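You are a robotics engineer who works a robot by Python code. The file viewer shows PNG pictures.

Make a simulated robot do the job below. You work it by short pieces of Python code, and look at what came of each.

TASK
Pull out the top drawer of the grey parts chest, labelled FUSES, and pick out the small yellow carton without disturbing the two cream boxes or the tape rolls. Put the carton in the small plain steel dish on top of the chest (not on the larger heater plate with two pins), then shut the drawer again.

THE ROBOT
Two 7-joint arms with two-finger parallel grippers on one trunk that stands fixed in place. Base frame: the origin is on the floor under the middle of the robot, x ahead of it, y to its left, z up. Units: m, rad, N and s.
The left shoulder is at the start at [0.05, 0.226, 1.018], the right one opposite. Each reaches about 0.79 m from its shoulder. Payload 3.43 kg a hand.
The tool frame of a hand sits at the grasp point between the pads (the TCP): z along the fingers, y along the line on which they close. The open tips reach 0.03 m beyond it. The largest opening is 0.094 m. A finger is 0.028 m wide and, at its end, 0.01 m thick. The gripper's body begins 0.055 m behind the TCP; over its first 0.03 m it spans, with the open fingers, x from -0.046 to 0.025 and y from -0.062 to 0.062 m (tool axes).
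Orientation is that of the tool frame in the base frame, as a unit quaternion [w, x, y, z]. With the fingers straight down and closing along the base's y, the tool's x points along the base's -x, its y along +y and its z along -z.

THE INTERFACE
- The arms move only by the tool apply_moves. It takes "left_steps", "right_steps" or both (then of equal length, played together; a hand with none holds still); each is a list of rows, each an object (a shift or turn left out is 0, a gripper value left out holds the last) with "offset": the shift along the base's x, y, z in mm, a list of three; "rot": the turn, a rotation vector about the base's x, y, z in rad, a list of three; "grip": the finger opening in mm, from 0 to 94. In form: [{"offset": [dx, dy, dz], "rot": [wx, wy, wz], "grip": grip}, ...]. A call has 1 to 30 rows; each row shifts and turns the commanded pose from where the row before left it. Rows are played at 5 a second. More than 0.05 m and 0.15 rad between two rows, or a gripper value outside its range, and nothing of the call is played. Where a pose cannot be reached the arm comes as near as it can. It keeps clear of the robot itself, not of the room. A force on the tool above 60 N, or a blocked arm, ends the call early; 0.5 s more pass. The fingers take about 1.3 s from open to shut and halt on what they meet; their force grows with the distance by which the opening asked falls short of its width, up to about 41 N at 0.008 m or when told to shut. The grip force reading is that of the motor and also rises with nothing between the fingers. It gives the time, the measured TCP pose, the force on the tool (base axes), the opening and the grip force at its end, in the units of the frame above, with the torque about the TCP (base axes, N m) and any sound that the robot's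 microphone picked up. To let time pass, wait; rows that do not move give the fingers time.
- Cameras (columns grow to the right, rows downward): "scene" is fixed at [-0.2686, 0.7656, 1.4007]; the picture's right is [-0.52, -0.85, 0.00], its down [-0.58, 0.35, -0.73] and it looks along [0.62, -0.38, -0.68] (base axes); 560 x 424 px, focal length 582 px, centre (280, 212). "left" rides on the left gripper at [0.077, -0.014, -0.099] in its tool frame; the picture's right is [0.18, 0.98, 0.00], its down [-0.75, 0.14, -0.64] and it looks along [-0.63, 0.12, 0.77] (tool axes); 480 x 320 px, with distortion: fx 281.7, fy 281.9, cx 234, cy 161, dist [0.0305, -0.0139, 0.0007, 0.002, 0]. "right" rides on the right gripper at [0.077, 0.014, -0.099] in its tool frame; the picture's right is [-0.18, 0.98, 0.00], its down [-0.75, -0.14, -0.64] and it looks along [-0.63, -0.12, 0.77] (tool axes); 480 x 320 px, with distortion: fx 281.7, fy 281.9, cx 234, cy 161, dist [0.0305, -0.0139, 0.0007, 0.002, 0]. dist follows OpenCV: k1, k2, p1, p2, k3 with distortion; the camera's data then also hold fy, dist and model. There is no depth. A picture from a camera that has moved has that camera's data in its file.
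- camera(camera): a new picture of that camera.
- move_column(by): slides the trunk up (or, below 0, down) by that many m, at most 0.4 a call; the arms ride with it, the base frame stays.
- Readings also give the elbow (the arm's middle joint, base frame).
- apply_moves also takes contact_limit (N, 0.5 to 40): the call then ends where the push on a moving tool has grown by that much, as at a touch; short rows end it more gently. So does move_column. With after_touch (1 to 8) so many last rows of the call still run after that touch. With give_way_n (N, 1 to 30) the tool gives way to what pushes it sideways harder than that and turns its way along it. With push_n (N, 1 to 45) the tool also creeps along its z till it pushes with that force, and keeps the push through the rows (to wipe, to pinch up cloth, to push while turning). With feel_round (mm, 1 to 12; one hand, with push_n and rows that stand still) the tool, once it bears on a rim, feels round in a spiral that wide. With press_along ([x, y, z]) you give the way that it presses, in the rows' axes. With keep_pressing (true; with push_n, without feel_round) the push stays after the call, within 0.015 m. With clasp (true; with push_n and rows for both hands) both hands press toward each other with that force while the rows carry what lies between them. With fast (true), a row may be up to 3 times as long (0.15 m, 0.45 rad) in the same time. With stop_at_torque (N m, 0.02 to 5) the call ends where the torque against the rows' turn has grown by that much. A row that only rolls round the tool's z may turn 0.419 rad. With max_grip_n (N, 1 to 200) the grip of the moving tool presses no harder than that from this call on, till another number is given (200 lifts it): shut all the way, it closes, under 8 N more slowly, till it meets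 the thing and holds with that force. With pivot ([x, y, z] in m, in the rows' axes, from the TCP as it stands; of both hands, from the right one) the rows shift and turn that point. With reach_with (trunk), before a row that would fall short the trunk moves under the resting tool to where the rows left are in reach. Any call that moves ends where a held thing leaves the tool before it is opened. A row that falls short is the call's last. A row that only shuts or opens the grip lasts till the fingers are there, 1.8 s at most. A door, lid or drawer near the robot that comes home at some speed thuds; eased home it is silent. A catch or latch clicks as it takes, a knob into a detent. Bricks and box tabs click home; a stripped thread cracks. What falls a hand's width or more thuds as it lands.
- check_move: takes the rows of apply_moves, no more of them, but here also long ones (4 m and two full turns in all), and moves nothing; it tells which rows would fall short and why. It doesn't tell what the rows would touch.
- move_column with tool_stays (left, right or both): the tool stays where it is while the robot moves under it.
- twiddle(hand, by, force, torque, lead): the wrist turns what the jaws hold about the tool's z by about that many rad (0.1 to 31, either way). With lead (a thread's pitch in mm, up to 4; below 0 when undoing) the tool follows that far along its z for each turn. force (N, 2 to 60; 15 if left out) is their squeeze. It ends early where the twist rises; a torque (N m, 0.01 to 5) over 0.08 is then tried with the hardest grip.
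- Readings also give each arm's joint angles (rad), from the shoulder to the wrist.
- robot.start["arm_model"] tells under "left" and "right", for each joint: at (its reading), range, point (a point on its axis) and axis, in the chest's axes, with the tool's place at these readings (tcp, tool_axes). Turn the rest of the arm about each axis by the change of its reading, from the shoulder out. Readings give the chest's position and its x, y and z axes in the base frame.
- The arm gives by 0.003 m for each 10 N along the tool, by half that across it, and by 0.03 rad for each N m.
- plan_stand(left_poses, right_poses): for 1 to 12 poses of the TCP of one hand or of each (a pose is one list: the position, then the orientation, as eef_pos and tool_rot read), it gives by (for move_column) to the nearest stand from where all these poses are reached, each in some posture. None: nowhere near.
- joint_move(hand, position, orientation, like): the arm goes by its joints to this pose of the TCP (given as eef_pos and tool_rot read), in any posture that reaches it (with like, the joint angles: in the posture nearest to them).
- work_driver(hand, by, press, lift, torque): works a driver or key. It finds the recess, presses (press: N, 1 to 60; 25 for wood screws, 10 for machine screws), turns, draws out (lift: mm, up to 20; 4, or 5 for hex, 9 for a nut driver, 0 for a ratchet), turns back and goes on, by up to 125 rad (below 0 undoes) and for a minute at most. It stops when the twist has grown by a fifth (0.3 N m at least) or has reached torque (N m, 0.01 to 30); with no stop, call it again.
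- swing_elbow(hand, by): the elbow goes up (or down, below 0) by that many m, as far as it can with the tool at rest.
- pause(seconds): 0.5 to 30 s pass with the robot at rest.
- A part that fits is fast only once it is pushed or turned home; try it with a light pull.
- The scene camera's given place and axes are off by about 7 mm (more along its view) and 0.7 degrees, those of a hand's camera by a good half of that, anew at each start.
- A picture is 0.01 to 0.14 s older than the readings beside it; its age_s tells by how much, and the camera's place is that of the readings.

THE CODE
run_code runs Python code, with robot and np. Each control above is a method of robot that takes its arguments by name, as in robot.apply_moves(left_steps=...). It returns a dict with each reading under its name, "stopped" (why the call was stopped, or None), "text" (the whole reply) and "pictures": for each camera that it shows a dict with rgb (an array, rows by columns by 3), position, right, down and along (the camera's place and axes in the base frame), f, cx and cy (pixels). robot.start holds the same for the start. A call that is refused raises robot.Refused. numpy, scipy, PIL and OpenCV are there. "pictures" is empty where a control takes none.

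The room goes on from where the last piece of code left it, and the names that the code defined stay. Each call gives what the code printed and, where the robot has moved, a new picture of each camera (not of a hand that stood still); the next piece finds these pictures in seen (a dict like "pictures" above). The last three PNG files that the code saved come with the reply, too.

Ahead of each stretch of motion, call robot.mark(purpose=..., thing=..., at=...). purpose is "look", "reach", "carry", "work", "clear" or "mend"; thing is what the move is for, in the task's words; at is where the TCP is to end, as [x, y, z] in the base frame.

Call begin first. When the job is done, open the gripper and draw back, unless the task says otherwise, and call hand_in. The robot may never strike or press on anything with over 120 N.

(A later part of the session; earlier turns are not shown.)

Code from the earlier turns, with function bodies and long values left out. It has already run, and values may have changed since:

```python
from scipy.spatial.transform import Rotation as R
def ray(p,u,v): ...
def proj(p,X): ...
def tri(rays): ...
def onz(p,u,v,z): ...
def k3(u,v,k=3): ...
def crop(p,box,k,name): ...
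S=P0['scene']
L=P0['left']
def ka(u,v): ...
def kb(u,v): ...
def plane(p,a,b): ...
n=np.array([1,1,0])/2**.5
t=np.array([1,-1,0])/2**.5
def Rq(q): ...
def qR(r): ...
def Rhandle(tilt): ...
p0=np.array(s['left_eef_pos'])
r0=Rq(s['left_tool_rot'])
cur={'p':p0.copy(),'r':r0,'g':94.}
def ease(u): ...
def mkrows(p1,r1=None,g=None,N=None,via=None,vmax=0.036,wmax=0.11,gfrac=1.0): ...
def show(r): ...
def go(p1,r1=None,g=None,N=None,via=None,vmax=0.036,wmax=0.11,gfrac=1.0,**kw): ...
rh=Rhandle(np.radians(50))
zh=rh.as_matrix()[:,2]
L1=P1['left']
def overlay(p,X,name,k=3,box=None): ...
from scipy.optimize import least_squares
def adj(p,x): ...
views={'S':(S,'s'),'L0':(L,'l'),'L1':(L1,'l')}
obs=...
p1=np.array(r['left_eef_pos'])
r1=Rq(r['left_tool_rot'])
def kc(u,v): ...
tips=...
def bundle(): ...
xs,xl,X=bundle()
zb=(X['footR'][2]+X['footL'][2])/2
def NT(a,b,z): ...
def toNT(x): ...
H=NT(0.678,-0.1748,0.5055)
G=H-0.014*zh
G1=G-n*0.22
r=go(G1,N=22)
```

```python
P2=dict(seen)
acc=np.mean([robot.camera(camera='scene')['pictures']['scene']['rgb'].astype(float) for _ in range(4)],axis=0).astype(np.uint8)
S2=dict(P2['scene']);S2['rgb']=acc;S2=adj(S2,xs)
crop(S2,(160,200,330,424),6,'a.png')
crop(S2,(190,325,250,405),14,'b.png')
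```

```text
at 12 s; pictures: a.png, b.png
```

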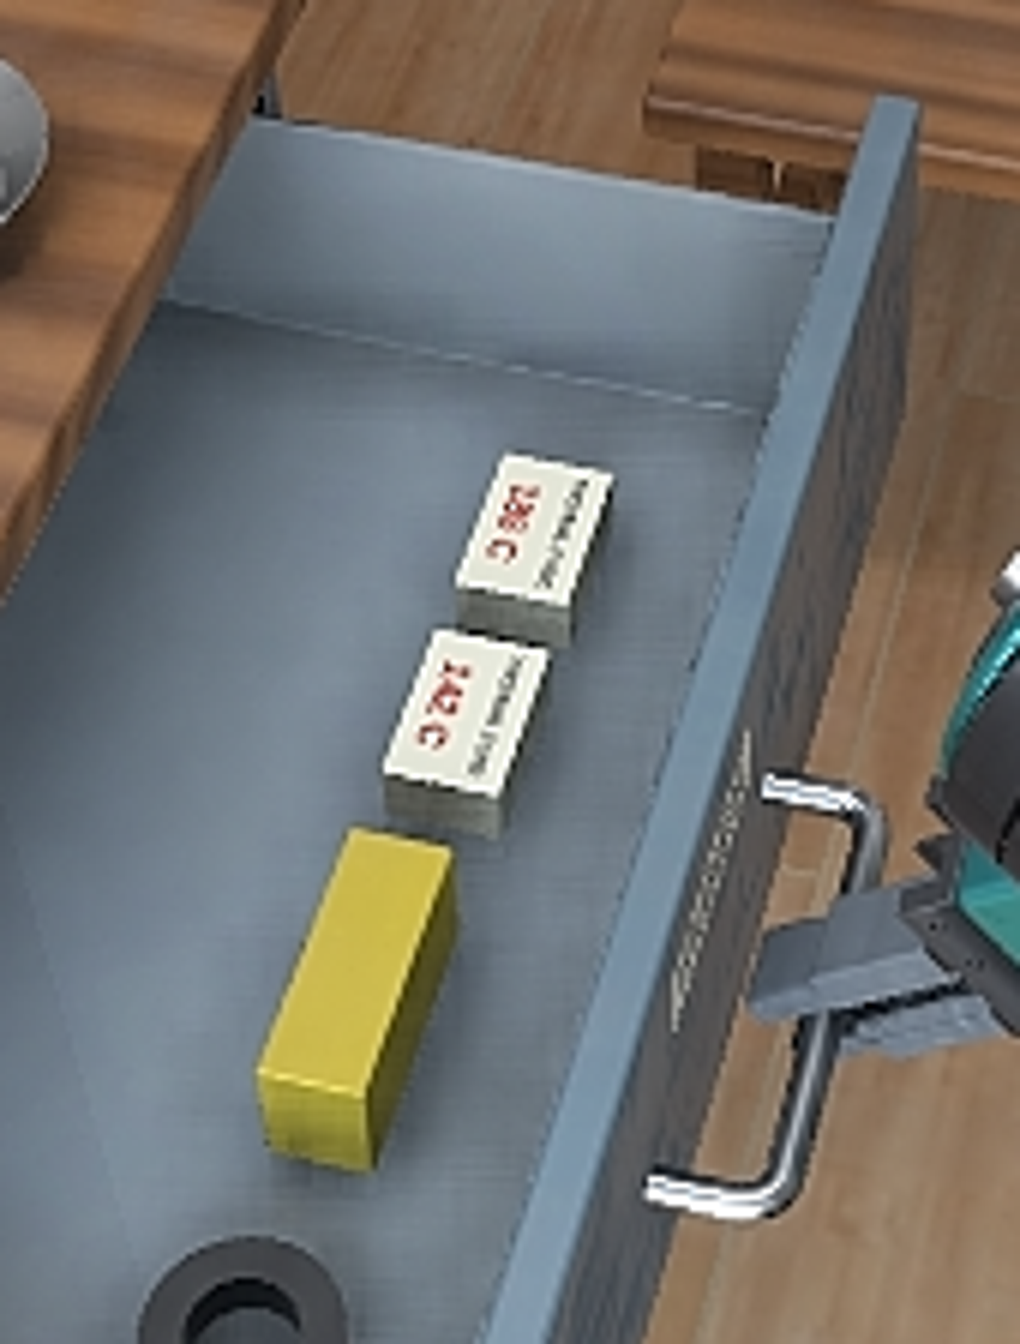

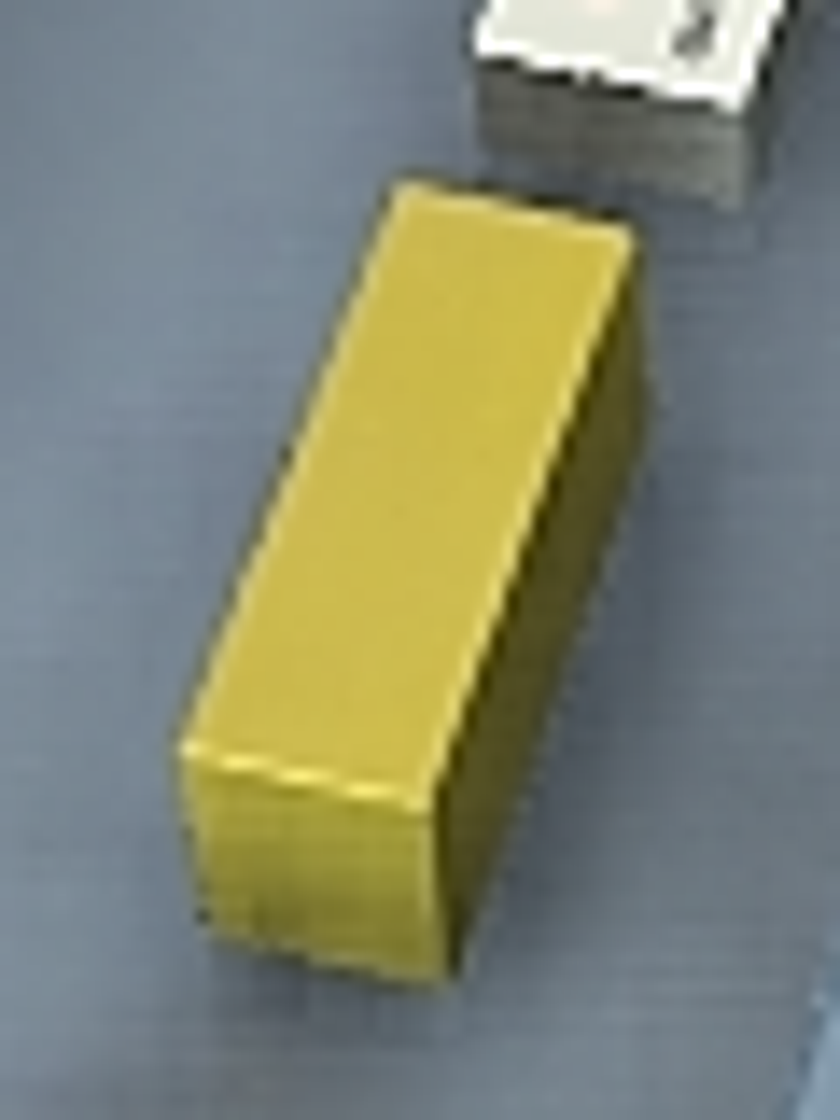

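```python
def kk(box,k): return lambda u,v:(box[0]+(u+.5)/k-.5,box[1]+(v+.5)/k-.5)
A=kk((160,200),6);B=kk((190,325),14)
def onp(p,uv,nn,c):
    o,d=ray(p,*uv);return o+d*(c-o@nn)/(d@nn)
fc=onp(S2,A(918,100),n,0.495);print('front top corner',toNT(fc))
for z in (0.585,0.59):
    print(z,[toNT(onz(S2,*A(*q),z)) for q in [(918,100),(878,95),(487,1340),(550,1340)]])
for tt in (0.095,0.105,0.115):
    print('side',tt,[toNT(onp(S2,A(*q),t,tt)) for q in [(165,300),(765,412),(250,120),(830,218)]])
for zf in (0.435,0.445,0.455):
    b1=onz(S2,*B(452,988),zf);b2=onz(S2,*B(205,935),zf);b3=onz(S2,*B(655,420),zf)
    top=onp(S2,B(432,803),t,b1@t)
    print(zf,toNT(b1),toNT(b2),toNT(b3),'top',toNT(top))
    print('   ',[toNT(onz(S2,*B(*q),top[2])) for q in [(432,803),(180,745),(397,180),(637,230)]])
    print('   box',toNT(onz(S2,*A(497,838),zf)),'tape',toNT(onz(S2,*A(255,1237),zf+.018)))
```

```text
front top corner [0.495  0.1073 0.6021]
0.585 [array([0.498 , 0.1253, 0.585 ]), array([0.5118, 0.1245, 0.585 ]), array([ 0.5119, -0.339 ,  0.585 ]), array([ 0.4968, -0.3352,  0.585 ])]
0.59 [array([0.4971, 0.1201, 0.59  ]), array([0.5108, 0.1192, 0.59  ]), array([ 0.5109, -0.3414,  0.59  ]), array([ 0.4959, -0.3377,  0.59  ])]
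side 0.095 [array([0.7752, 0.095 , 0.4469]), array([0.5433, 0.095 , 0.4464]), array([0.7313, 0.095 , 0.5503]), array([0.5213, 0.095 , 0.5519])]
side 0.105 [array([0.7803, 0.105 , 0.4354]), array([0.5456, 0.105 , 0.4348]), array([0.7359, 0.105 , 0.5401]), array([0.5233, 0.105 , 0.5417])]
side 0.115 [array([0.7853, 0.115 , 0.4238]), array([0.5479, 0.115 , 0.4233]), array([0.7404, 0.115 , 0.5298]), array([0.5253, 0.115 , 0.5314])]
0.435 [ 0.5899 -0.2234  0.435 ] [ 0.6236 -0.2239  0.435 ] [ 0.5894 -0.1347  0.435 ] top [ 0.5893 -0.2234  0.4803]
    [array([ 0.5893, -0.2234,  0.4803]), array([ 0.623 , -0.2233,  0.4803]), array([ 0.6233, -0.135 ,  0.4803]), array([ 0.5895, -0.1349,  0.4803])]
   box [ 0.5881 -0.0981  0.435 ] tape [ 0.6129 -0.2609  0.453 ]
0.445 [ 0.5874 -0.2287  0.445 ] [ 0.6209 -0.2292  0.445 ] [ 0.587  -0.1408  0.445 ] top [ 0.5868 -0.2287  0.4899]
    [array([ 0.5868, -0.2287,  0.4899]), array([ 0.6202, -0.2285,  0.4899]), array([ 0.6205, -0.1412,  0.4899]), array([ 0.587 , -0.1411,  0.4899])]
   box [ 0.5856 -0.1047  0.445 ] tape [ 0.6101 -0.2659  0.463 ]
0.455 [ 0.585 -0.234  0.455] [ 0.6181 -0.2345  0.455 ] [ 0.5846 -0.147   0.455 ] top [ 0.5844 -0.234   0.4994]
    [array([ 0.5844, -0.234 ,  0.4994]), array([ 0.6174, -0.2338,  0.4994]), array([ 0.6177, -0.1473,  0.4994]), array([ 0.5846, -0.1472,  0.4994])]
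   box [ 0.5832 -0.1112  0.455 ] tape [ 0.6074 -0.2709  0.473 ]
at 12 s; pictures: none, as the robot has not moved
```

```python
crop(S2,(100,195,180,260),14,'a.png')
crop(S2,(180,170,240,230),14,'b.png')
crop(L,(225,140,285,190),14,'c.png')
def Rgr(lean,yaw=0):
    z=t*np.sin(lean)+np.array([0,0,-np.cos(lean)]);y=n;x=np.cross(y,z)
    return R.from_rotvec([0,0,yaw])*R.from_matrix(np.c_[x,y,z])
def chk(poses):
    rows=[];pa,ra=cur['p'],cur['r']
    for p,rr in poses:
        rows.append(dict(offset=list((np.array(p)-pa)*1000),rot=list((rr*ra.inv()).as_rotvec())));pa,ra=np.array(p),rr
    return robot.check_move(left_steps=rows)['text']
D=np.array([0.53,0.592,0.68])
for lean,yaw in [(0,0),(15,45),(20,45),(25,45),(15,80),(20,60),(20,80),(-20,-60),(-20,-90)]:
    a,b=np.radians([lean,yaw])
    print(lean,yaw,chk([(G1-zh*.05,rh),(NT(.45,-.18,.66),rh),(NT(.605,-.18,.66),Rgr(a)),(NT(.605,-.18,.48),Rgr(a)),(NT(.605,-.18,.72),Rgr(a)),(D+[0,0,.05],Rgr(a,b)),(D,Rgr(a,b))]))
```

```text
0 0 left hand would fall short: row 6, 7 (row 6: joint 4 at its end (1 is at the shoulder); short by 0.013 m and 0.0 rad; no clear posture reaches the last pose from here; it does with the tool turned by [0.367, -0.367, 0.0] rad about the base axes; with reach_with the robot looks for a place from which the rows are in reach)
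15 45 every row is in reach
20 45 every row is in reach
25 45 every row is in reach
15 80 every row is in reach
20 60 every row is in reach
20 80 every row is in reach
-20 -60 every row is in reach
-20 -90 every row is in reach
at 12 s; pictures: scene, a.png, b.png, c.png
```

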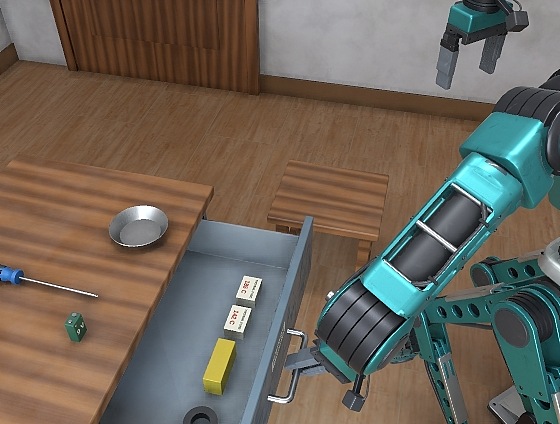

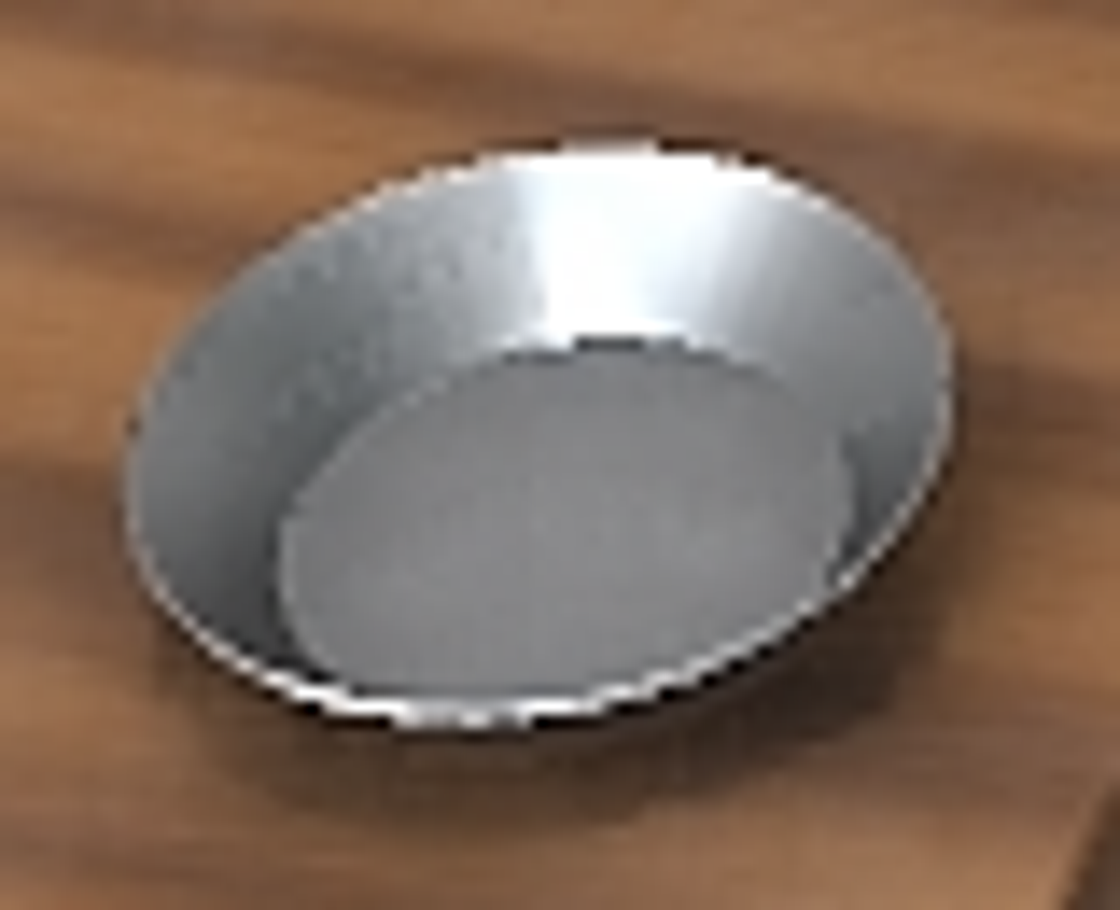

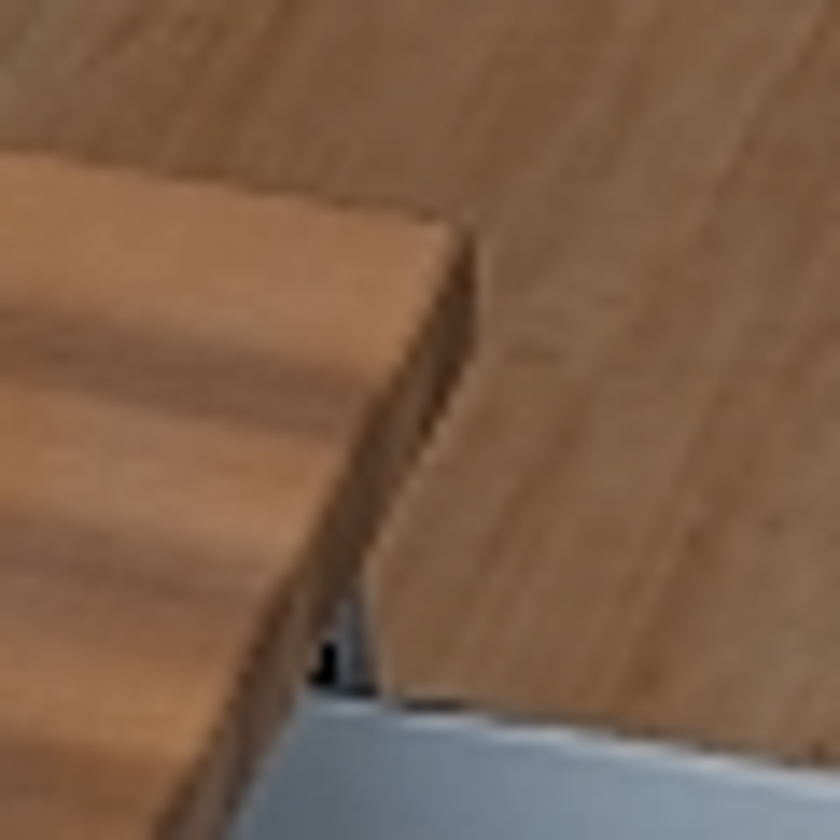

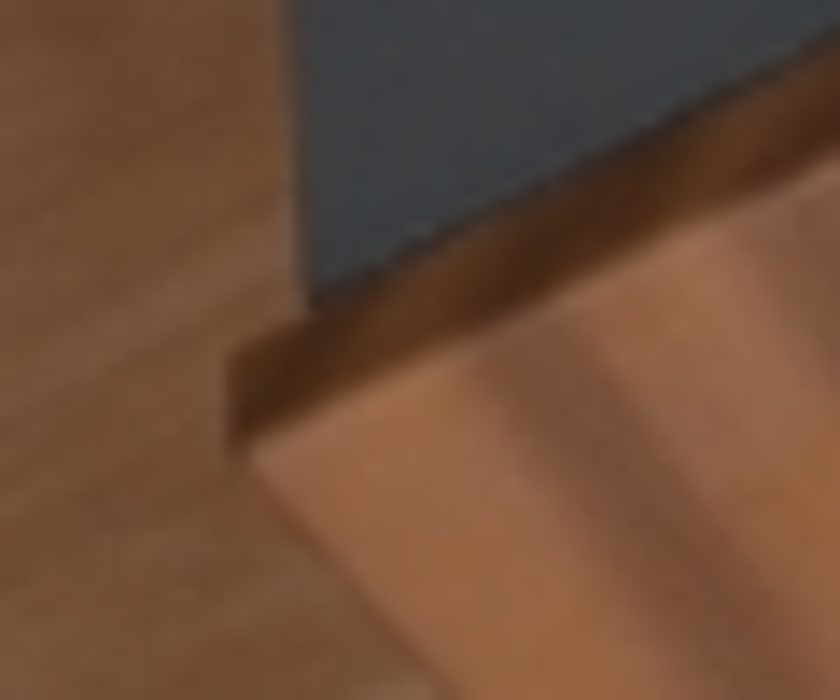

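```python
C=kk((100,195),14)
rim=[(127,490),(165,385),(280,255),(420,177),(610,146),(780,175),(900,260),(948,385),(910,505),(780,620),(620,695),(470,718),(300,690),(180,615)]
flo=[(280,570),(320,475),(430,390),(610,342),(760,370),(850,480),(330,672)]
def circ(P):
    P=np.array(P)[:,:2];a=np.linalg.lstsq(np.c_[2*P,np.ones(len(P))],(P**2).sum(1),rcond=None)[0];return a[:2],np.sqrt(a[2]+a[:2]@a[:2])
for z in (.645,.65,.655,.66): print('rim',z,circ([onz(S2,*C(*q),z) for q in rim]))
for z in (.62,.625,.63,.635): print('floor',z,circ([onz(S2,*C(*q),z) for q in flo]))
print(tri([ray(S2,*kk((180,170),14)(458,228)),ray(adj(L,xl),*kk((225,140),14)(243,457))]))
rg=Rgr(np.radians(15));zg=rg.as_matrix()[:,2]
back=G1-zh*0.04
above=NT(0.605,-0.190,0.615)
save=dict(cur)
cur['g']=30.
rowsA,new=mkrows(back,N=3);cur.update(new)
rowsB,new2=mkrows(above,rg,62,via=[NT(.385,-.176,.70),NT(.56,-.19,.71)],N=16)
# clearance of finger tips / body against the drawer front
pp,rr=cur['p'].copy(),cur['r']
for row in rowsB:
    pp=pp+np.array(row['offset'])/1000;rr=R.from_rotvec(row['rot'])*rr;g=row['grip']/2000+.012
    Q=np.array([toNT(pp+rr.apply(q)) for q in [[a,b,c] for a in(-.014,.014) for b in(-g,g) for c in (0.03,0,-.03)]+[[a,b,-.055] for a in (-.046,.025) for b in(-.062,.062)]])
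    dn=np.maximum(np.maximum(.495-Q[:,0],Q[:,0]-.512),0);dz=np.maximum(Q[:,2]-.595,0)
    print(toNT(pp),round(np.hypot(dn,dz).min(),3))
cur.update(save)
print(robot.check_move(left_steps=[dict(grip=30)]+rowsA+rowsB)['text'])
```

```text
rim 0.645 (array([0.538 , 0.5921]), np.float64(0.05392252576140315))
rim 0.65 (array([0.5327, 0.5933]), np.float64(0.05356663495830229))
rim 0.655 (array([0.5274, 0.5944]), np.float64(0.0532107441552052))
rim 0.66 (array([0.522 , 0.5956]), np.float64(0.05285485335210041))
floor 0.62 (array([0.5416, 0.591 ]), np.float64(0.0380921988000075))
floor 0.625 (array([0.5364, 0.5922]), np.float64(0.03784882031908368))
floor 0.63 (array([0.5313, 0.5933]), np.float64(0.037605441838152905))
floor 0.635 (array([0.5261, 0.5944]), np.float64(0.037362063357226916))
(array([0.5974, 0.4117, 0.618 ]), [0.00011292744298539474, 0.00011292744298520163])
[ 0.416  -0.1748  0.5437] 0.038
[ 0.4144 -0.1749  0.5535] 0.039
[ 0.413  -0.1752  0.5688] 0.039
[ 0.4133 -0.1757  0.5888] 0.038
[ 0.4176 -0.1765  0.6121] 0.036
[ 0.4284 -0.1779  0.636 ] 0.04
[ 0.4473 -0.1798  0.6568] 0.051
[ 0.4728 -0.1821  0.6705] 0.052
[ 0.5014 -0.1843  0.6757] 0.042
[ 0.5294 -0.1863  0.6733] 0.037
[ 0.5543 -0.1879  0.6649] 0.033
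[ 0.5745 -0.189   0.6526] 0.035
[ 0.5891 -0.1897  0.639 ] 0.041
[ 0.5985 -0.1899  0.6267] 0.047
[ 0.6034 -0.19    0.6181] 0.05
[ 0.605 -0.19   0.615] 0.05
every row is in reach
at 12 s; pictures: scene
```

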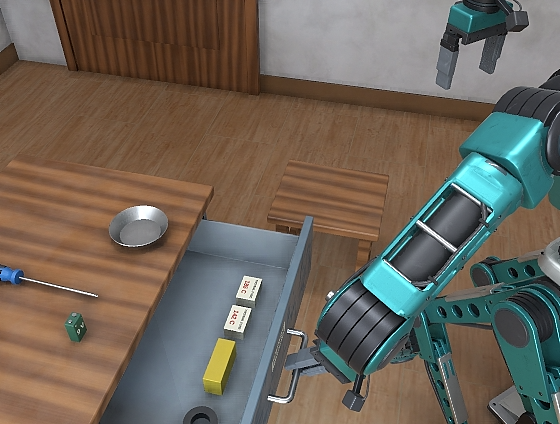

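```python
robot.mark(purpose='clear',thing='handle of the top drawer labelled FUSES',at=list(back))
r=robot.apply_moves(left_steps=[dict(grip=30)]+rowsA);cur.update(new);show(r)
if not r['stopped']:
    above=NT(0.605,-0.190,0.63)
    robot.mark(purpose='reach',thing='small yellow carton',at=list(above))
    r=go(above,rg,62,via=[NT(.385,-.176,.70),NT(.56,-.19,.71)],N=15)
```

```text
{'stopped': None, 'clock': 13.3, 'left_eef_pos': [0.1707, 0.4197, 0.5405], 'left_tool_rot': [0.163, 0.348, 0.836, 0.391], 'left_force': [-0.2, -0.1, 0.7], 'left_ft_torque': [0.0, 0.03, 0.0], 'left_opening': 0.0296, 'left_finger_force': 0.1, 'left_joint angles': [-0.417, 1.159, -1.011, 1.962, -0.637, -1.346, 0.873], 'left_elbow': [0.0045, 0.4969, 0.8857], "left joints allow a turn about the tool's z of": [4.014, -3.665], 'chest position': [0.0003, 0.0003, 1.0162]}
["left joints allow a turn about the tool's z of: [4.014, -3.665]"]
{'stopped': None, 'clock': 16.8, 'left_eef_pos': [0.2933, 0.5639, 0.6309], 'left_tool_rot': [0.12, 0.38, 0.916, -0.052], 'left_force': [0.2, -0.3, 0.0], 'left_ft_torque': [0.04, 0.02, 0.01], 'left_opening': 0.0627, 'left_finger_force': 0.0, 'left_joint angles': [-0.803, 1.888, -0.351, 1.457, -0.316, 0.49, 1.419], 'left_elbow': [0.1301, 0.5158, 1.0601], "left joints allow a turn about the tool's z of": [4.712, -2.269], 'chest position': [0.0003, 0.0003, 1.0162]}
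["left joints allow a turn about the tool's z of: [4.712, -2.269]"]
at 17 s; pictures: scene, left
```

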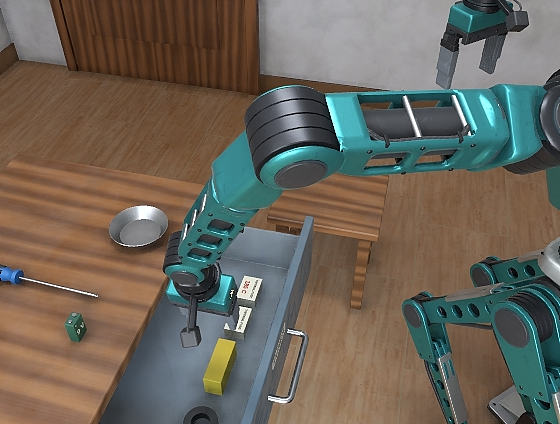

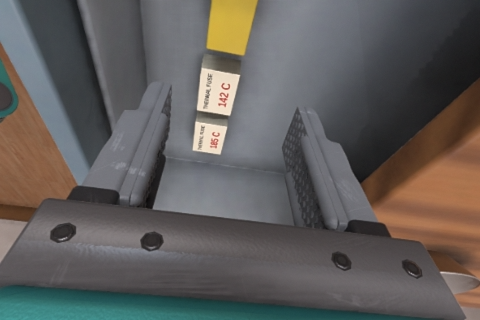

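```python
P3=dict(seen);L3=P3['left'];p3=np.array(r['left_eef_pos']);r3=Rq(r['left_tool_rot'])
crop(L3,(170,0,290,170),7,'a.png')
ang=np.linspace(0,2*np.pi,40)
overlay(adj(L3,xl),[np.array([.540+.054*np.cos(a),.5917+.054*np.sin(a),.643]) for a in ang],'b.png',10,(400,240,480,310))
crop(S2,(215,268,275,345),14,'c.png')
```

```text
at 17 s; pictures: a.png, b.png, c.png
```

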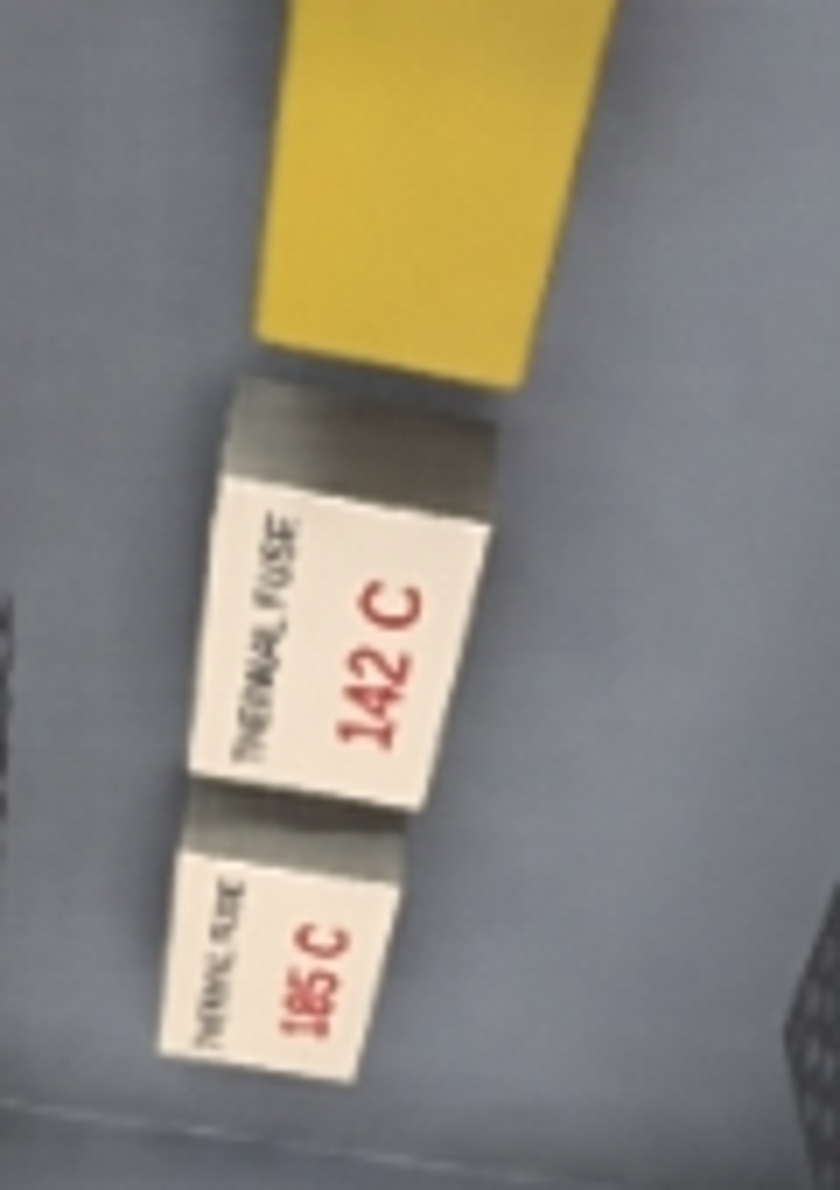

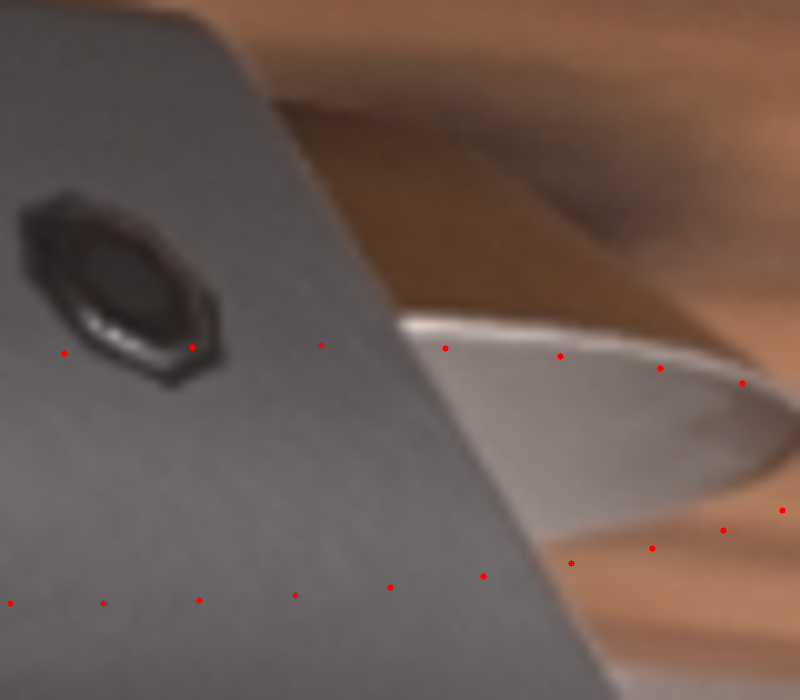

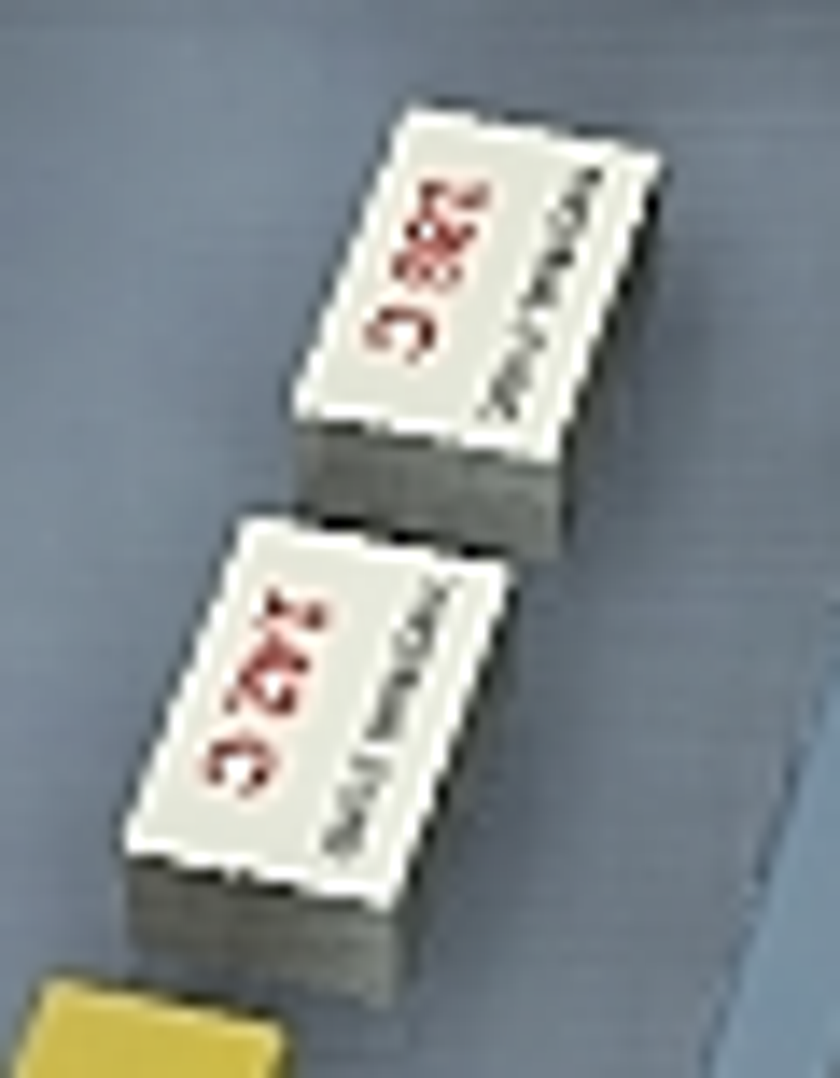

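```python
E=kk((170,0),7);F=kk((215,268),14)
L3a=adj(L3,xl)
pairs={'cF':(B(637,230),E(255,338)),'cB':(B(397,180),E(520,392)),
'b1nF':(F(397,912),E(224,474)),'b1nB':(F(120,853),E(492,524)),'b1fF':(F(514,565),E(188,771)),'b1fB':(F(246,516),E(421,812)),
'b2nF':(F(555,462),E(178,851)),'b2nB':(F(290,416),E(401,884)),'b2fF':(F(665,152),E(158,1052)),'b2fB':(F(407,104),E(354,1085)),'b1lowF':(F(392,1008),E(240,375))}
for k,(a,b) in pairs.items():
    x,e=tri([ray(S2,*a),ray(L3a,*b)]);print(k,toNT(x),round(e[0],4))
for z in (.47,.48,.49):
    print(z,[toNT(onz(S2,*pairs[k][0],z)) for k in('cF','cB')],[toNT(onz(L3a,*pairs[k][1],z)) for k in('cF','cB')],[toNT(onz(L3a,*E(*q),z)) for q in[(290,0),(617,0)]])
for z in (.43,.44,.45):
    print('floor/side line',z,toNT(onz(S2,*A(600,381),z)),toNT(onz(L3a,*E(300,1146),z)))
# dish rim height from the hand view
Dk=kk((400,240),10)
for z in (.632,.636,.639,.642,.645):
    c,rad=circ([onz(S2,*C(*q),z) for q in rim])
    print(z,c,round(rad,4),[round(np.linalg.norm(onz(L3a,*Dk(*q),z)[:2]-c),4) for q in [(410,323),(560,332),(700,357),(780,395),(790,455),(700,505),(545,543)]])
```

```text
cF [ 0.5844 -0.1477  0.5001] 0.0
cB [ 0.6147 -0.1539  0.5098] 0.0001
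b1nF [ 0.5814 -0.1108  0.4769] 0.0003
b1nB [ 0.6181 -0.1176  0.4867] 0.0002
b1fF [ 0.5813 -0.0516  0.4772] 0.001
b1fB [ 0.6195 -0.055   0.4809] 0.001
b2nF [ 0.5809 -0.0316  0.4763] 0.0008
b2nB [ 0.6195 -0.0339  0.4779] 0.0011
b2fF [0.5813 0.0307 0.4733] 0.0012
b2fB [0.6204 0.0288 0.4756] 0.0013
b1lowF [ 0.5815 -0.1152  0.4607] 0.0003
0.47 [array([ 0.5921, -0.1282,  0.47  ]), array([ 0.6263, -0.1283,  0.47  ])] [array([ 0.5834, -0.1274,  0.47  ]), array([ 0.6194, -0.1269,  0.47  ])] [array([ 0.583 , -0.1708,  0.47  ]), array([ 0.6196, -0.1783,  0.47  ])]
0.48 [array([ 0.5896, -0.1347,  0.48  ]), array([ 0.6234, -0.1348,  0.48  ])] [array([ 0.5837, -0.1341,  0.48  ]), array([ 0.6183, -0.1336,  0.48  ])] [array([ 0.5834, -0.1757,  0.48  ]), array([ 0.6184, -0.1829,  0.48  ])]
0.49 [array([ 0.587 , -0.1412,  0.49  ]), array([ 0.6205, -0.1413,  0.49  ])] [array([ 0.5841, -0.1408,  0.49  ]), array([ 0.6171, -0.1404,  0.49  ])] [array([ 0.5837, -0.1806,  0.49  ]), array([ 0.6172, -0.1874,  0.49  ])]
floor/side line 0.43 [0.61   0.1094 0.43  ] [0.6153 0.1185 0.43  ]
floor/side line 0.44 [0.6074 0.1007 0.44  ] [0.6145 0.1038 0.44  ]
floor/side line 0.45 [0.6048 0.0921 0.45  ] [0.6136 0.0891 0.45  ]
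0.632 [0.5518 0.5891] 0.0548 [np.float64(0.035), np.float64(0.0416), np.float64(0.0498), np.float64(0.0585), np.float64(0.0721), np.float64(0.083), np.float64(0.0904)]
0.636 [0.5476 0.59  ] 0.0546 [np.float64(0.0427), np.float64(0.0458), np.float64(0.0493), np.float64(0.0532), np.float64(0.061), np.float64(0.0681), np.float64(0.073)]
0.639 [0.5444 0.5907] 0.0543 [np.float64(0.05), np.float64(0.0511), np.float64(0.0516), np.float64(0.0519), np.float64(0.0545), np.float64(0.058), np.float64(0.0605)]
0.642 [0.5412 0.5914] 0.0541 [np.float64(0.058), np.float64(0.0577), np.float64(0.0559), np.float64(0.053), np.float64(0.0504), np.float64(0.0494), np.float64(0.0487)]
0.645 [0.538  0.5921] 0.0539 [np.float64(0.0665), np.float64(0.0652), np.float64(0.0617), np.float64(0.0565), np.float64(0.0492), np.float64(0.0434), np.float64(0.0384)]
at 17 s; pictures: none, as the robot has not moved
```

```python
Gc=NT(0.602,-0.186,0.488)
rows,_=mkrows(Gc,rg,N=10);print(robot.check_move(left_steps=rows)['text'])
robot.mark(purpose='reach',thing='small yellow carton',at=list(Gc))
r=go(Gc,rg,N=10)
```

```text
every row is in reach
{'stopped': None, 'clock': 20.0, 'left_eef_pos': [0.295, 0.5582, 0.4881], 'left_tool_rot': [0.12, 0.38, 0.916, -0.052], 'left_force': [0.3, 0.4, 0.0], 'left_ft_torque': [-0.04, -0.01, 0.0], 'left_opening': 0.0627, 'left_finger_force': 0.0, 'left_joint angles': [-0.061, 1.056, -0.431, 0.988, -1.471, 0.833, 1.738], 'left_elbow': [0.0553, 0.4842, 0.8593], "left joints allow a turn about the tool's z of": [4.712, -1.222], 'chest position': [0.0003, 0.0003, 1.0159]}
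["left joints allow a turn about the tool's z of: [4.712, -1.222]"]
at 20 s; pictures: scene, left
```

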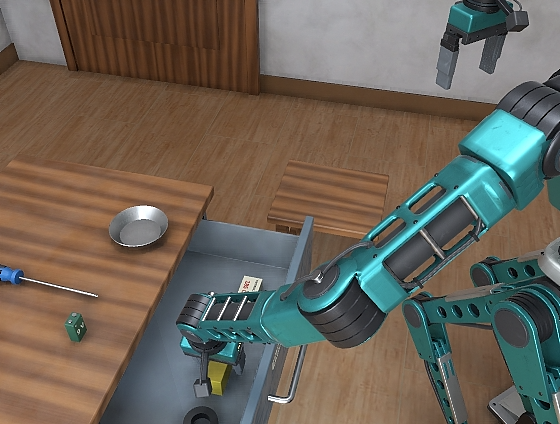

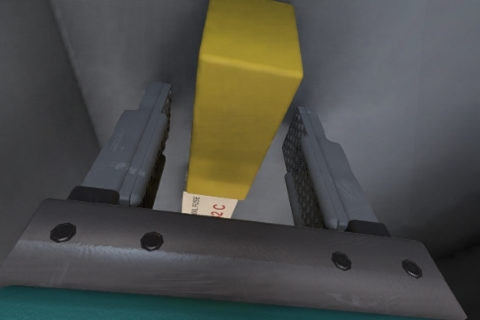

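```python
P4=dict(seen);L4=adj(P4['left'],xl);p4=np.array(r['left_eef_pos'])
q=dict(L4);q['rgb']=np.clip(L4['rgb']*1.6,0,255).astype(np.uint8);crop(q,(160,0,330,230),5,'a.png')
for k,rs in {'farF':[ray(S2,*B(637,230)),ray(L3a,*E(255,338)),ray(L4,186.5,191.5)],'farB':[ray(S2,*B(397,180)),ray(L3a,*E(520,392)),ray(L4,245,200)],
 'nearF':[ray(S2,*B(432,803)),ray(L4,199,56)],'nearB':[ray(S2,*B(180,745)),ray(L4,303,75)],'lowB':[ray(S2,*B(205,935)),ray(L4,293,4)]}.items():
    x,e=tri(rs);print(k,toNT(x),np.round(e,4))
print(toNT(p4))
```

```text
farF [ 0.5852 -0.1418  0.4905] [0.0017 0.0012 0.001 ]
farB [ 0.6184 -0.1415  0.4907] [0.0019 0.0015 0.0006]
nearF [ 0.5852 -0.2322  0.4947] [0.0008 0.0008]
nearB [ 0.623  -0.2214  0.4777] [0.0008 0.0008]
lowB [ 0.6143 -0.2388  0.4643] [0.0014 0.0014]
[ 0.6033 -0.1861  0.4881]
at 20 s; pictures: a.png
```

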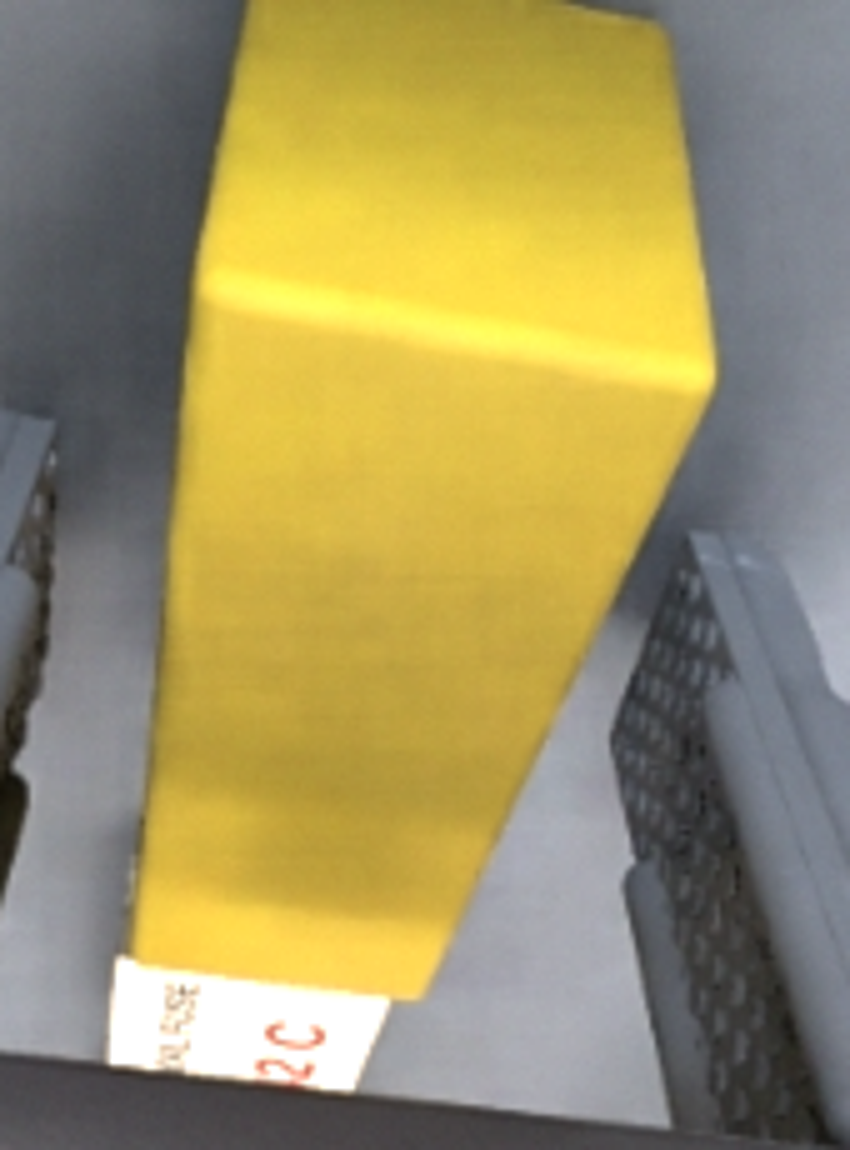

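```python
print([toNT(onz(L4,*uv,.4905)) for uv in [(199,56),(303,75),(186.5,191.5),(245,200)]],toNT(onp(L4,(293,4),t,-.229)))
robot.mark(purpose='reach',thing='small yellow carton',at=list(Gc))
r=robot.apply_moves(left_steps=[dict(grip=0)],max_grip_n=16);cur['g']=0;show(r)
pg=np.array(r['left_eef_pos']);rgm=Rq(r['left_tool_rot'])
Lg=robot.camera(camera='left')['pictures']['left']
crop(Lg,(120,0,360,230),4,'a.png')
```

```text
[array([ 0.5846, -0.2301,  0.4905]), array([ 0.6174, -0.2302,  0.4905]), array([ 0.5847, -0.1435,  0.4905]), array([ 0.6179, -0.1423,  0.4905])] [ 0.6179 -0.229   0.4439]
{'stopped': None, 'clock': 22.0, 'left_eef_pos': [0.2947, 0.5591, 0.489], 'left_tool_rot': [0.122, 0.379, 0.916, -0.052], 'left_force': [0.2, 0.4, -0.2], 'left_mean force': [-0.14, -0.02, -0.04], 'left_ft_torque': [0.03, 0.02, 0.0], 'left_opening': 0.0379, 'left_finger_force': 13.8, 'left_joint angles': [-0.061, 1.052, -0.426, 0.979, -1.463, 0.834, 1.723], 'left_elbow': [0.058, 0.4851, 0.8591], "left joints allow a turn about the tool's z of": [4.712, -1.222], 'chest position': [0.0003, 0.0003, 1.0159]}
["left joints allow a turn about the tool's z of: [4.712, -1.222]"]
at 22 s; pictures: scene, left, a.png
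```

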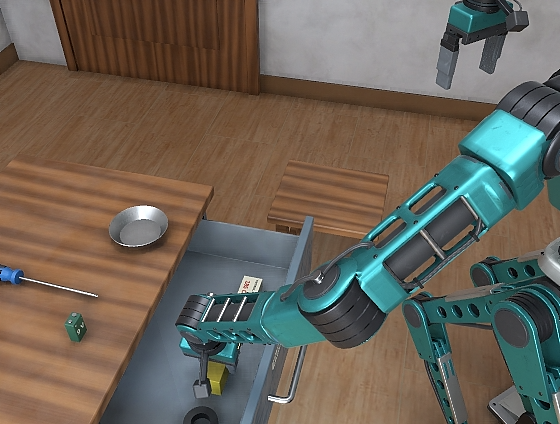

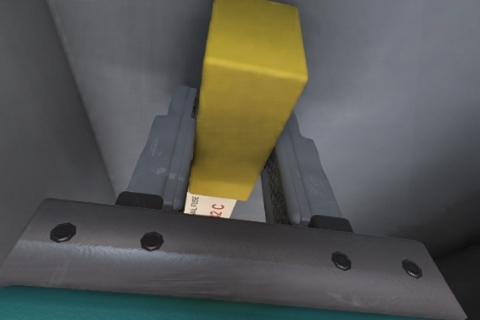

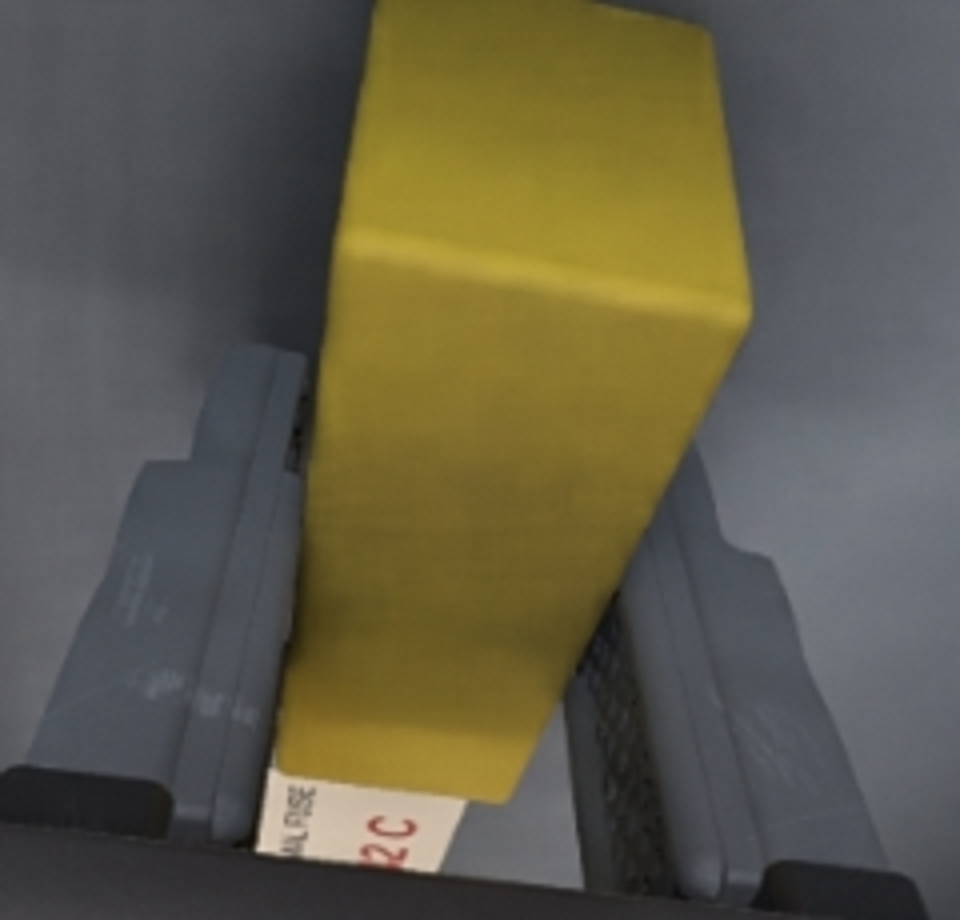

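```python
r=robot.pause(seconds=0.5);show(r)
Lg=robot.camera(camera='left')['pictures']['left']
crop(Lg,(120,0,360,230),4,'a.png')
```

```text
{'stopped': None, 'clock': 22.5, 'left_eef_pos': [0.2946, 0.559, 0.489], 'left_tool_rot': [0.122, 0.379, 0.916, -0.052], 'left_force': [0.4, 0.7, -0.1], 'left_mean force': [-0.05, 0.49, 0.16], 'left_ft_torque': [-0.01, -0.02, 0.03], 'left_opening': 0.0379, 'left_finger_force': 13.6, 'left_joint angles': [-0.063, 1.052, -0.426, 0.981, -1.463, 0.834, 1.723], 'left_elbow': [0.058, 0.4851, 0.8591], 'chest position': [0.0003, 0.0003, 1.0159]}
[]
at 23 s; pictures: scene, a.png
```

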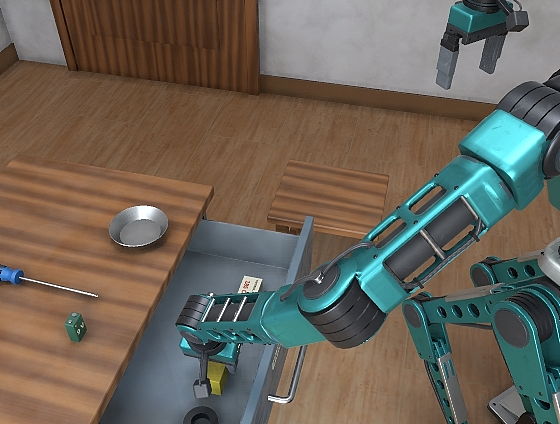

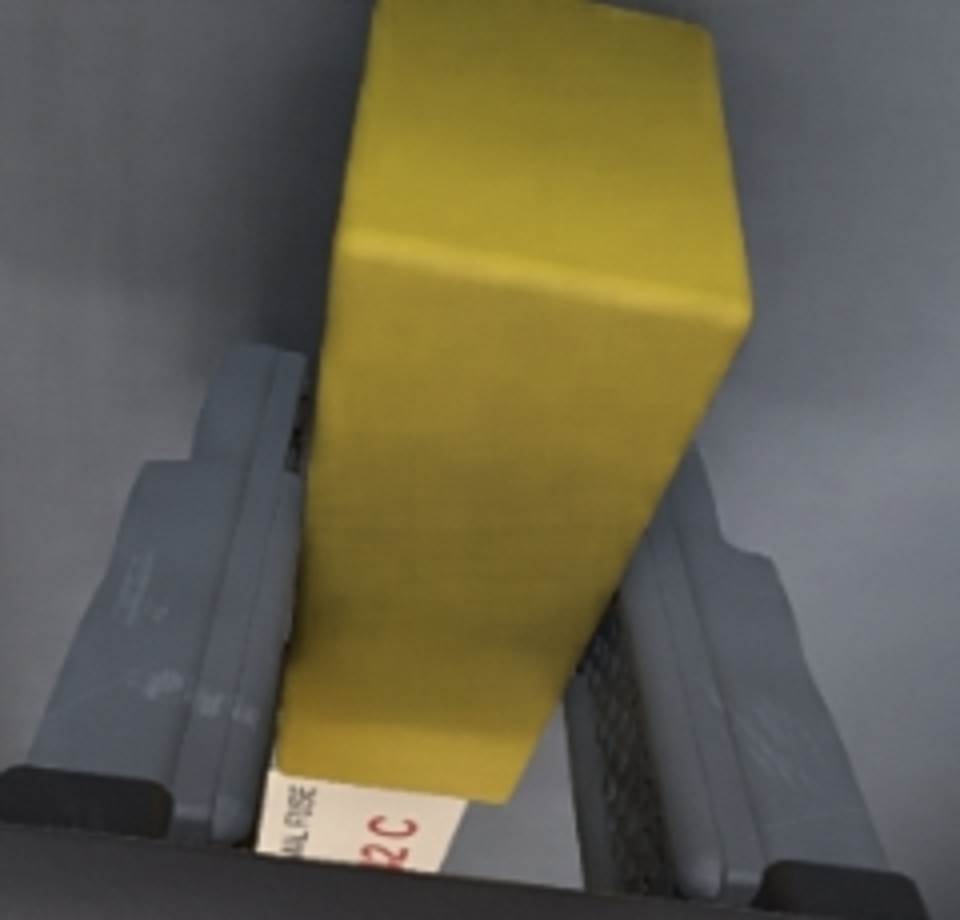

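```python
def mkrows2(p1,r1,via,N,rwin=(0,1),g=None,gwin=(0,1)):
    rows,new=mkrows(p1,r1,None,N,via)
    rv=(r1*cur['r'].inv()).as_rotvec();le=0
    for i,row in enumerate(rows,1):
        e=ease(np.clip((i/N-rwin[0])/(rwin[1]-rwin[0]),0,1));row['rot']=[float(x) for x in rv*(e-le)];le=e
        if g is not None: row['grip']=float(cur['g']+(g-cur['g'])*np.clip((i/N-gwin[0])/(gwin[1]-gwin[0]),0,1))
    if g is not None: new['g']=g
    return rows,new
rd=Rgr(np.radians(15),np.radians(50))
Dc=np.array([0.543,0.591,0.0])
preD=Dc+[0,0,0.715]
rows,new=mkrows2(preD,rd,[NT(.602,-.186,.70),NT(.585,-.195,.79),NT(.70,-.11,.77),preD+[0,0,.03]],24,(0.35,0.95))
cart=[rg.inv().apply(NT(a,b,c)) for a in(-.019,.019) for b in(-.045,.045) for c in(-.045,0)]
pp,rr=cur['p'].copy(),cur['r'];cl=[]
for row in rows:
    pp=pp+np.array(row['offset'])/1000;rr=R.from_rotvec(row['rot'])*rr
    Q=np.array([toNT(pp+rr.apply(q)) for q in cart+[[a,b,-.055] for a in (-.046,.025) for b in(-.062,.062)]+[[.095,-.014,-.085]]])
    d1=np.hypot(np.maximum(.71-Q[:,0],0),np.maximum(Q[:,2]-.62,0)).min();d2=np.hypot(np.maximum(Q[:,0]-.512,0),np.maximum(Q[:,2]-.595,0)).min();cl.append(min(d1,d2))
    print(toNT(pp),round(d1,3),round(d2,3))
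c=robot.check_move(left_steps=rows+[dict(offset=[0,0,-45])])['text'];print(c)
if c.startswith('every row') and min(cl)>0.03:
    robot.mark(purpose='carry',thing='small yellow carton',at=list(preD))
    r=robot.apply_moves(left_steps=rows);cur.update(new);show(r)
```

```text
[ 0.602  -0.186   0.4904] 0.046 0.028
[ 0.602  -0.186   0.4975] 0.046 0.028
[ 0.6019 -0.186   0.5087] 0.046 0.028
[ 0.6019 -0.1861  0.5237] 0.046 0.028
[ 0.6017 -0.1861  0.542 ] 0.046 0.028
[ 0.6016 -0.1861  0.5632] 0.046 0.031
[ 0.6017 -0.1859  0.587 ] 0.048 0.048
[ 0.6022 -0.1853  0.6128] 0.06 0.07
[ 0.6037 -0.184   0.6402] 0.08 0.072
[ 0.607  -0.1811  0.6686] 0.083 0.08
[ 0.6138 -0.1757  0.6969] 0.08 0.098
[ 0.626  -0.1661  0.7224] 0.082 0.121
[ 0.6445 -0.152   0.7411] 0.085 0.145
[ 0.6665 -0.1352  0.7514] 0.087 0.166
[ 0.6892 -0.1181  0.7553] 0.09 0.184
[ 0.7112 -0.1016  0.7551] 0.09 0.199
[ 0.7318 -0.0862  0.7524] 0.087 0.212
[ 0.7505 -0.0722  0.7482] 0.083 0.224
[ 0.767  -0.0599  0.7428] 0.078 0.235
[ 0.7808 -0.0496  0.7368] 0.072 0.244
[ 0.7916 -0.0416  0.7302] 0.065 0.25
[ 0.7987 -0.0363  0.7234] 0.058 0.254
[ 0.8016 -0.0341  0.7174] 0.052 0.255
[ 0.8019 -0.0339  0.715 ] 0.05 0.254
every row is in reach
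at 23 s; pictures: scene
```

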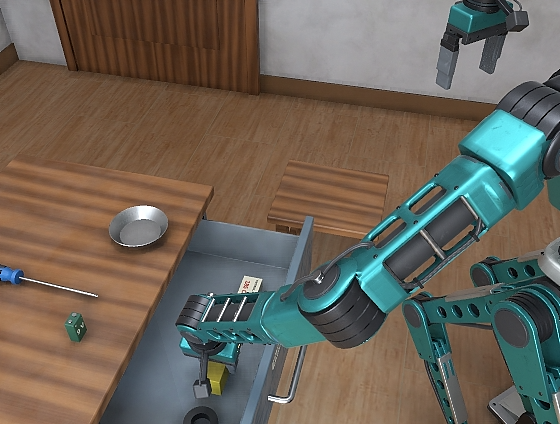

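```python
robot.mark(purpose='carry',thing='small yellow carton',at=list(preD))
r=robot.apply_moves(left_steps=rows);cur.update(new);show(r)
```

```text
{'stopped': None, 'clock': 28.5, 'left_eef_pos': [0.5439, 0.5907, 0.7155], 'left_tool_rot': [0.13, -0.042, 0.991, 0.005], 'left_force': [0.0, -0.2, -0.6], 'left_ft_torque': [0.0, 0.03, 0.02], 'left_opening': 0.0379, 'left_finger_force': 13.5, 'left_joint angles': [1.018, 0.838, -0.574, 0.557, -2.131, 1.297, 2.756], 'left_elbow': [0.2374, 0.4476, 0.9186], "left joints allow a turn about the tool's z of": [5.76, -0.175], 'chest position': [-0.0002, 0.0005, 1.0161]}
["left joints allow a turn about the tool's z of: [5.76, -0.175]"]
at 28 s; pictures: scene, left
```

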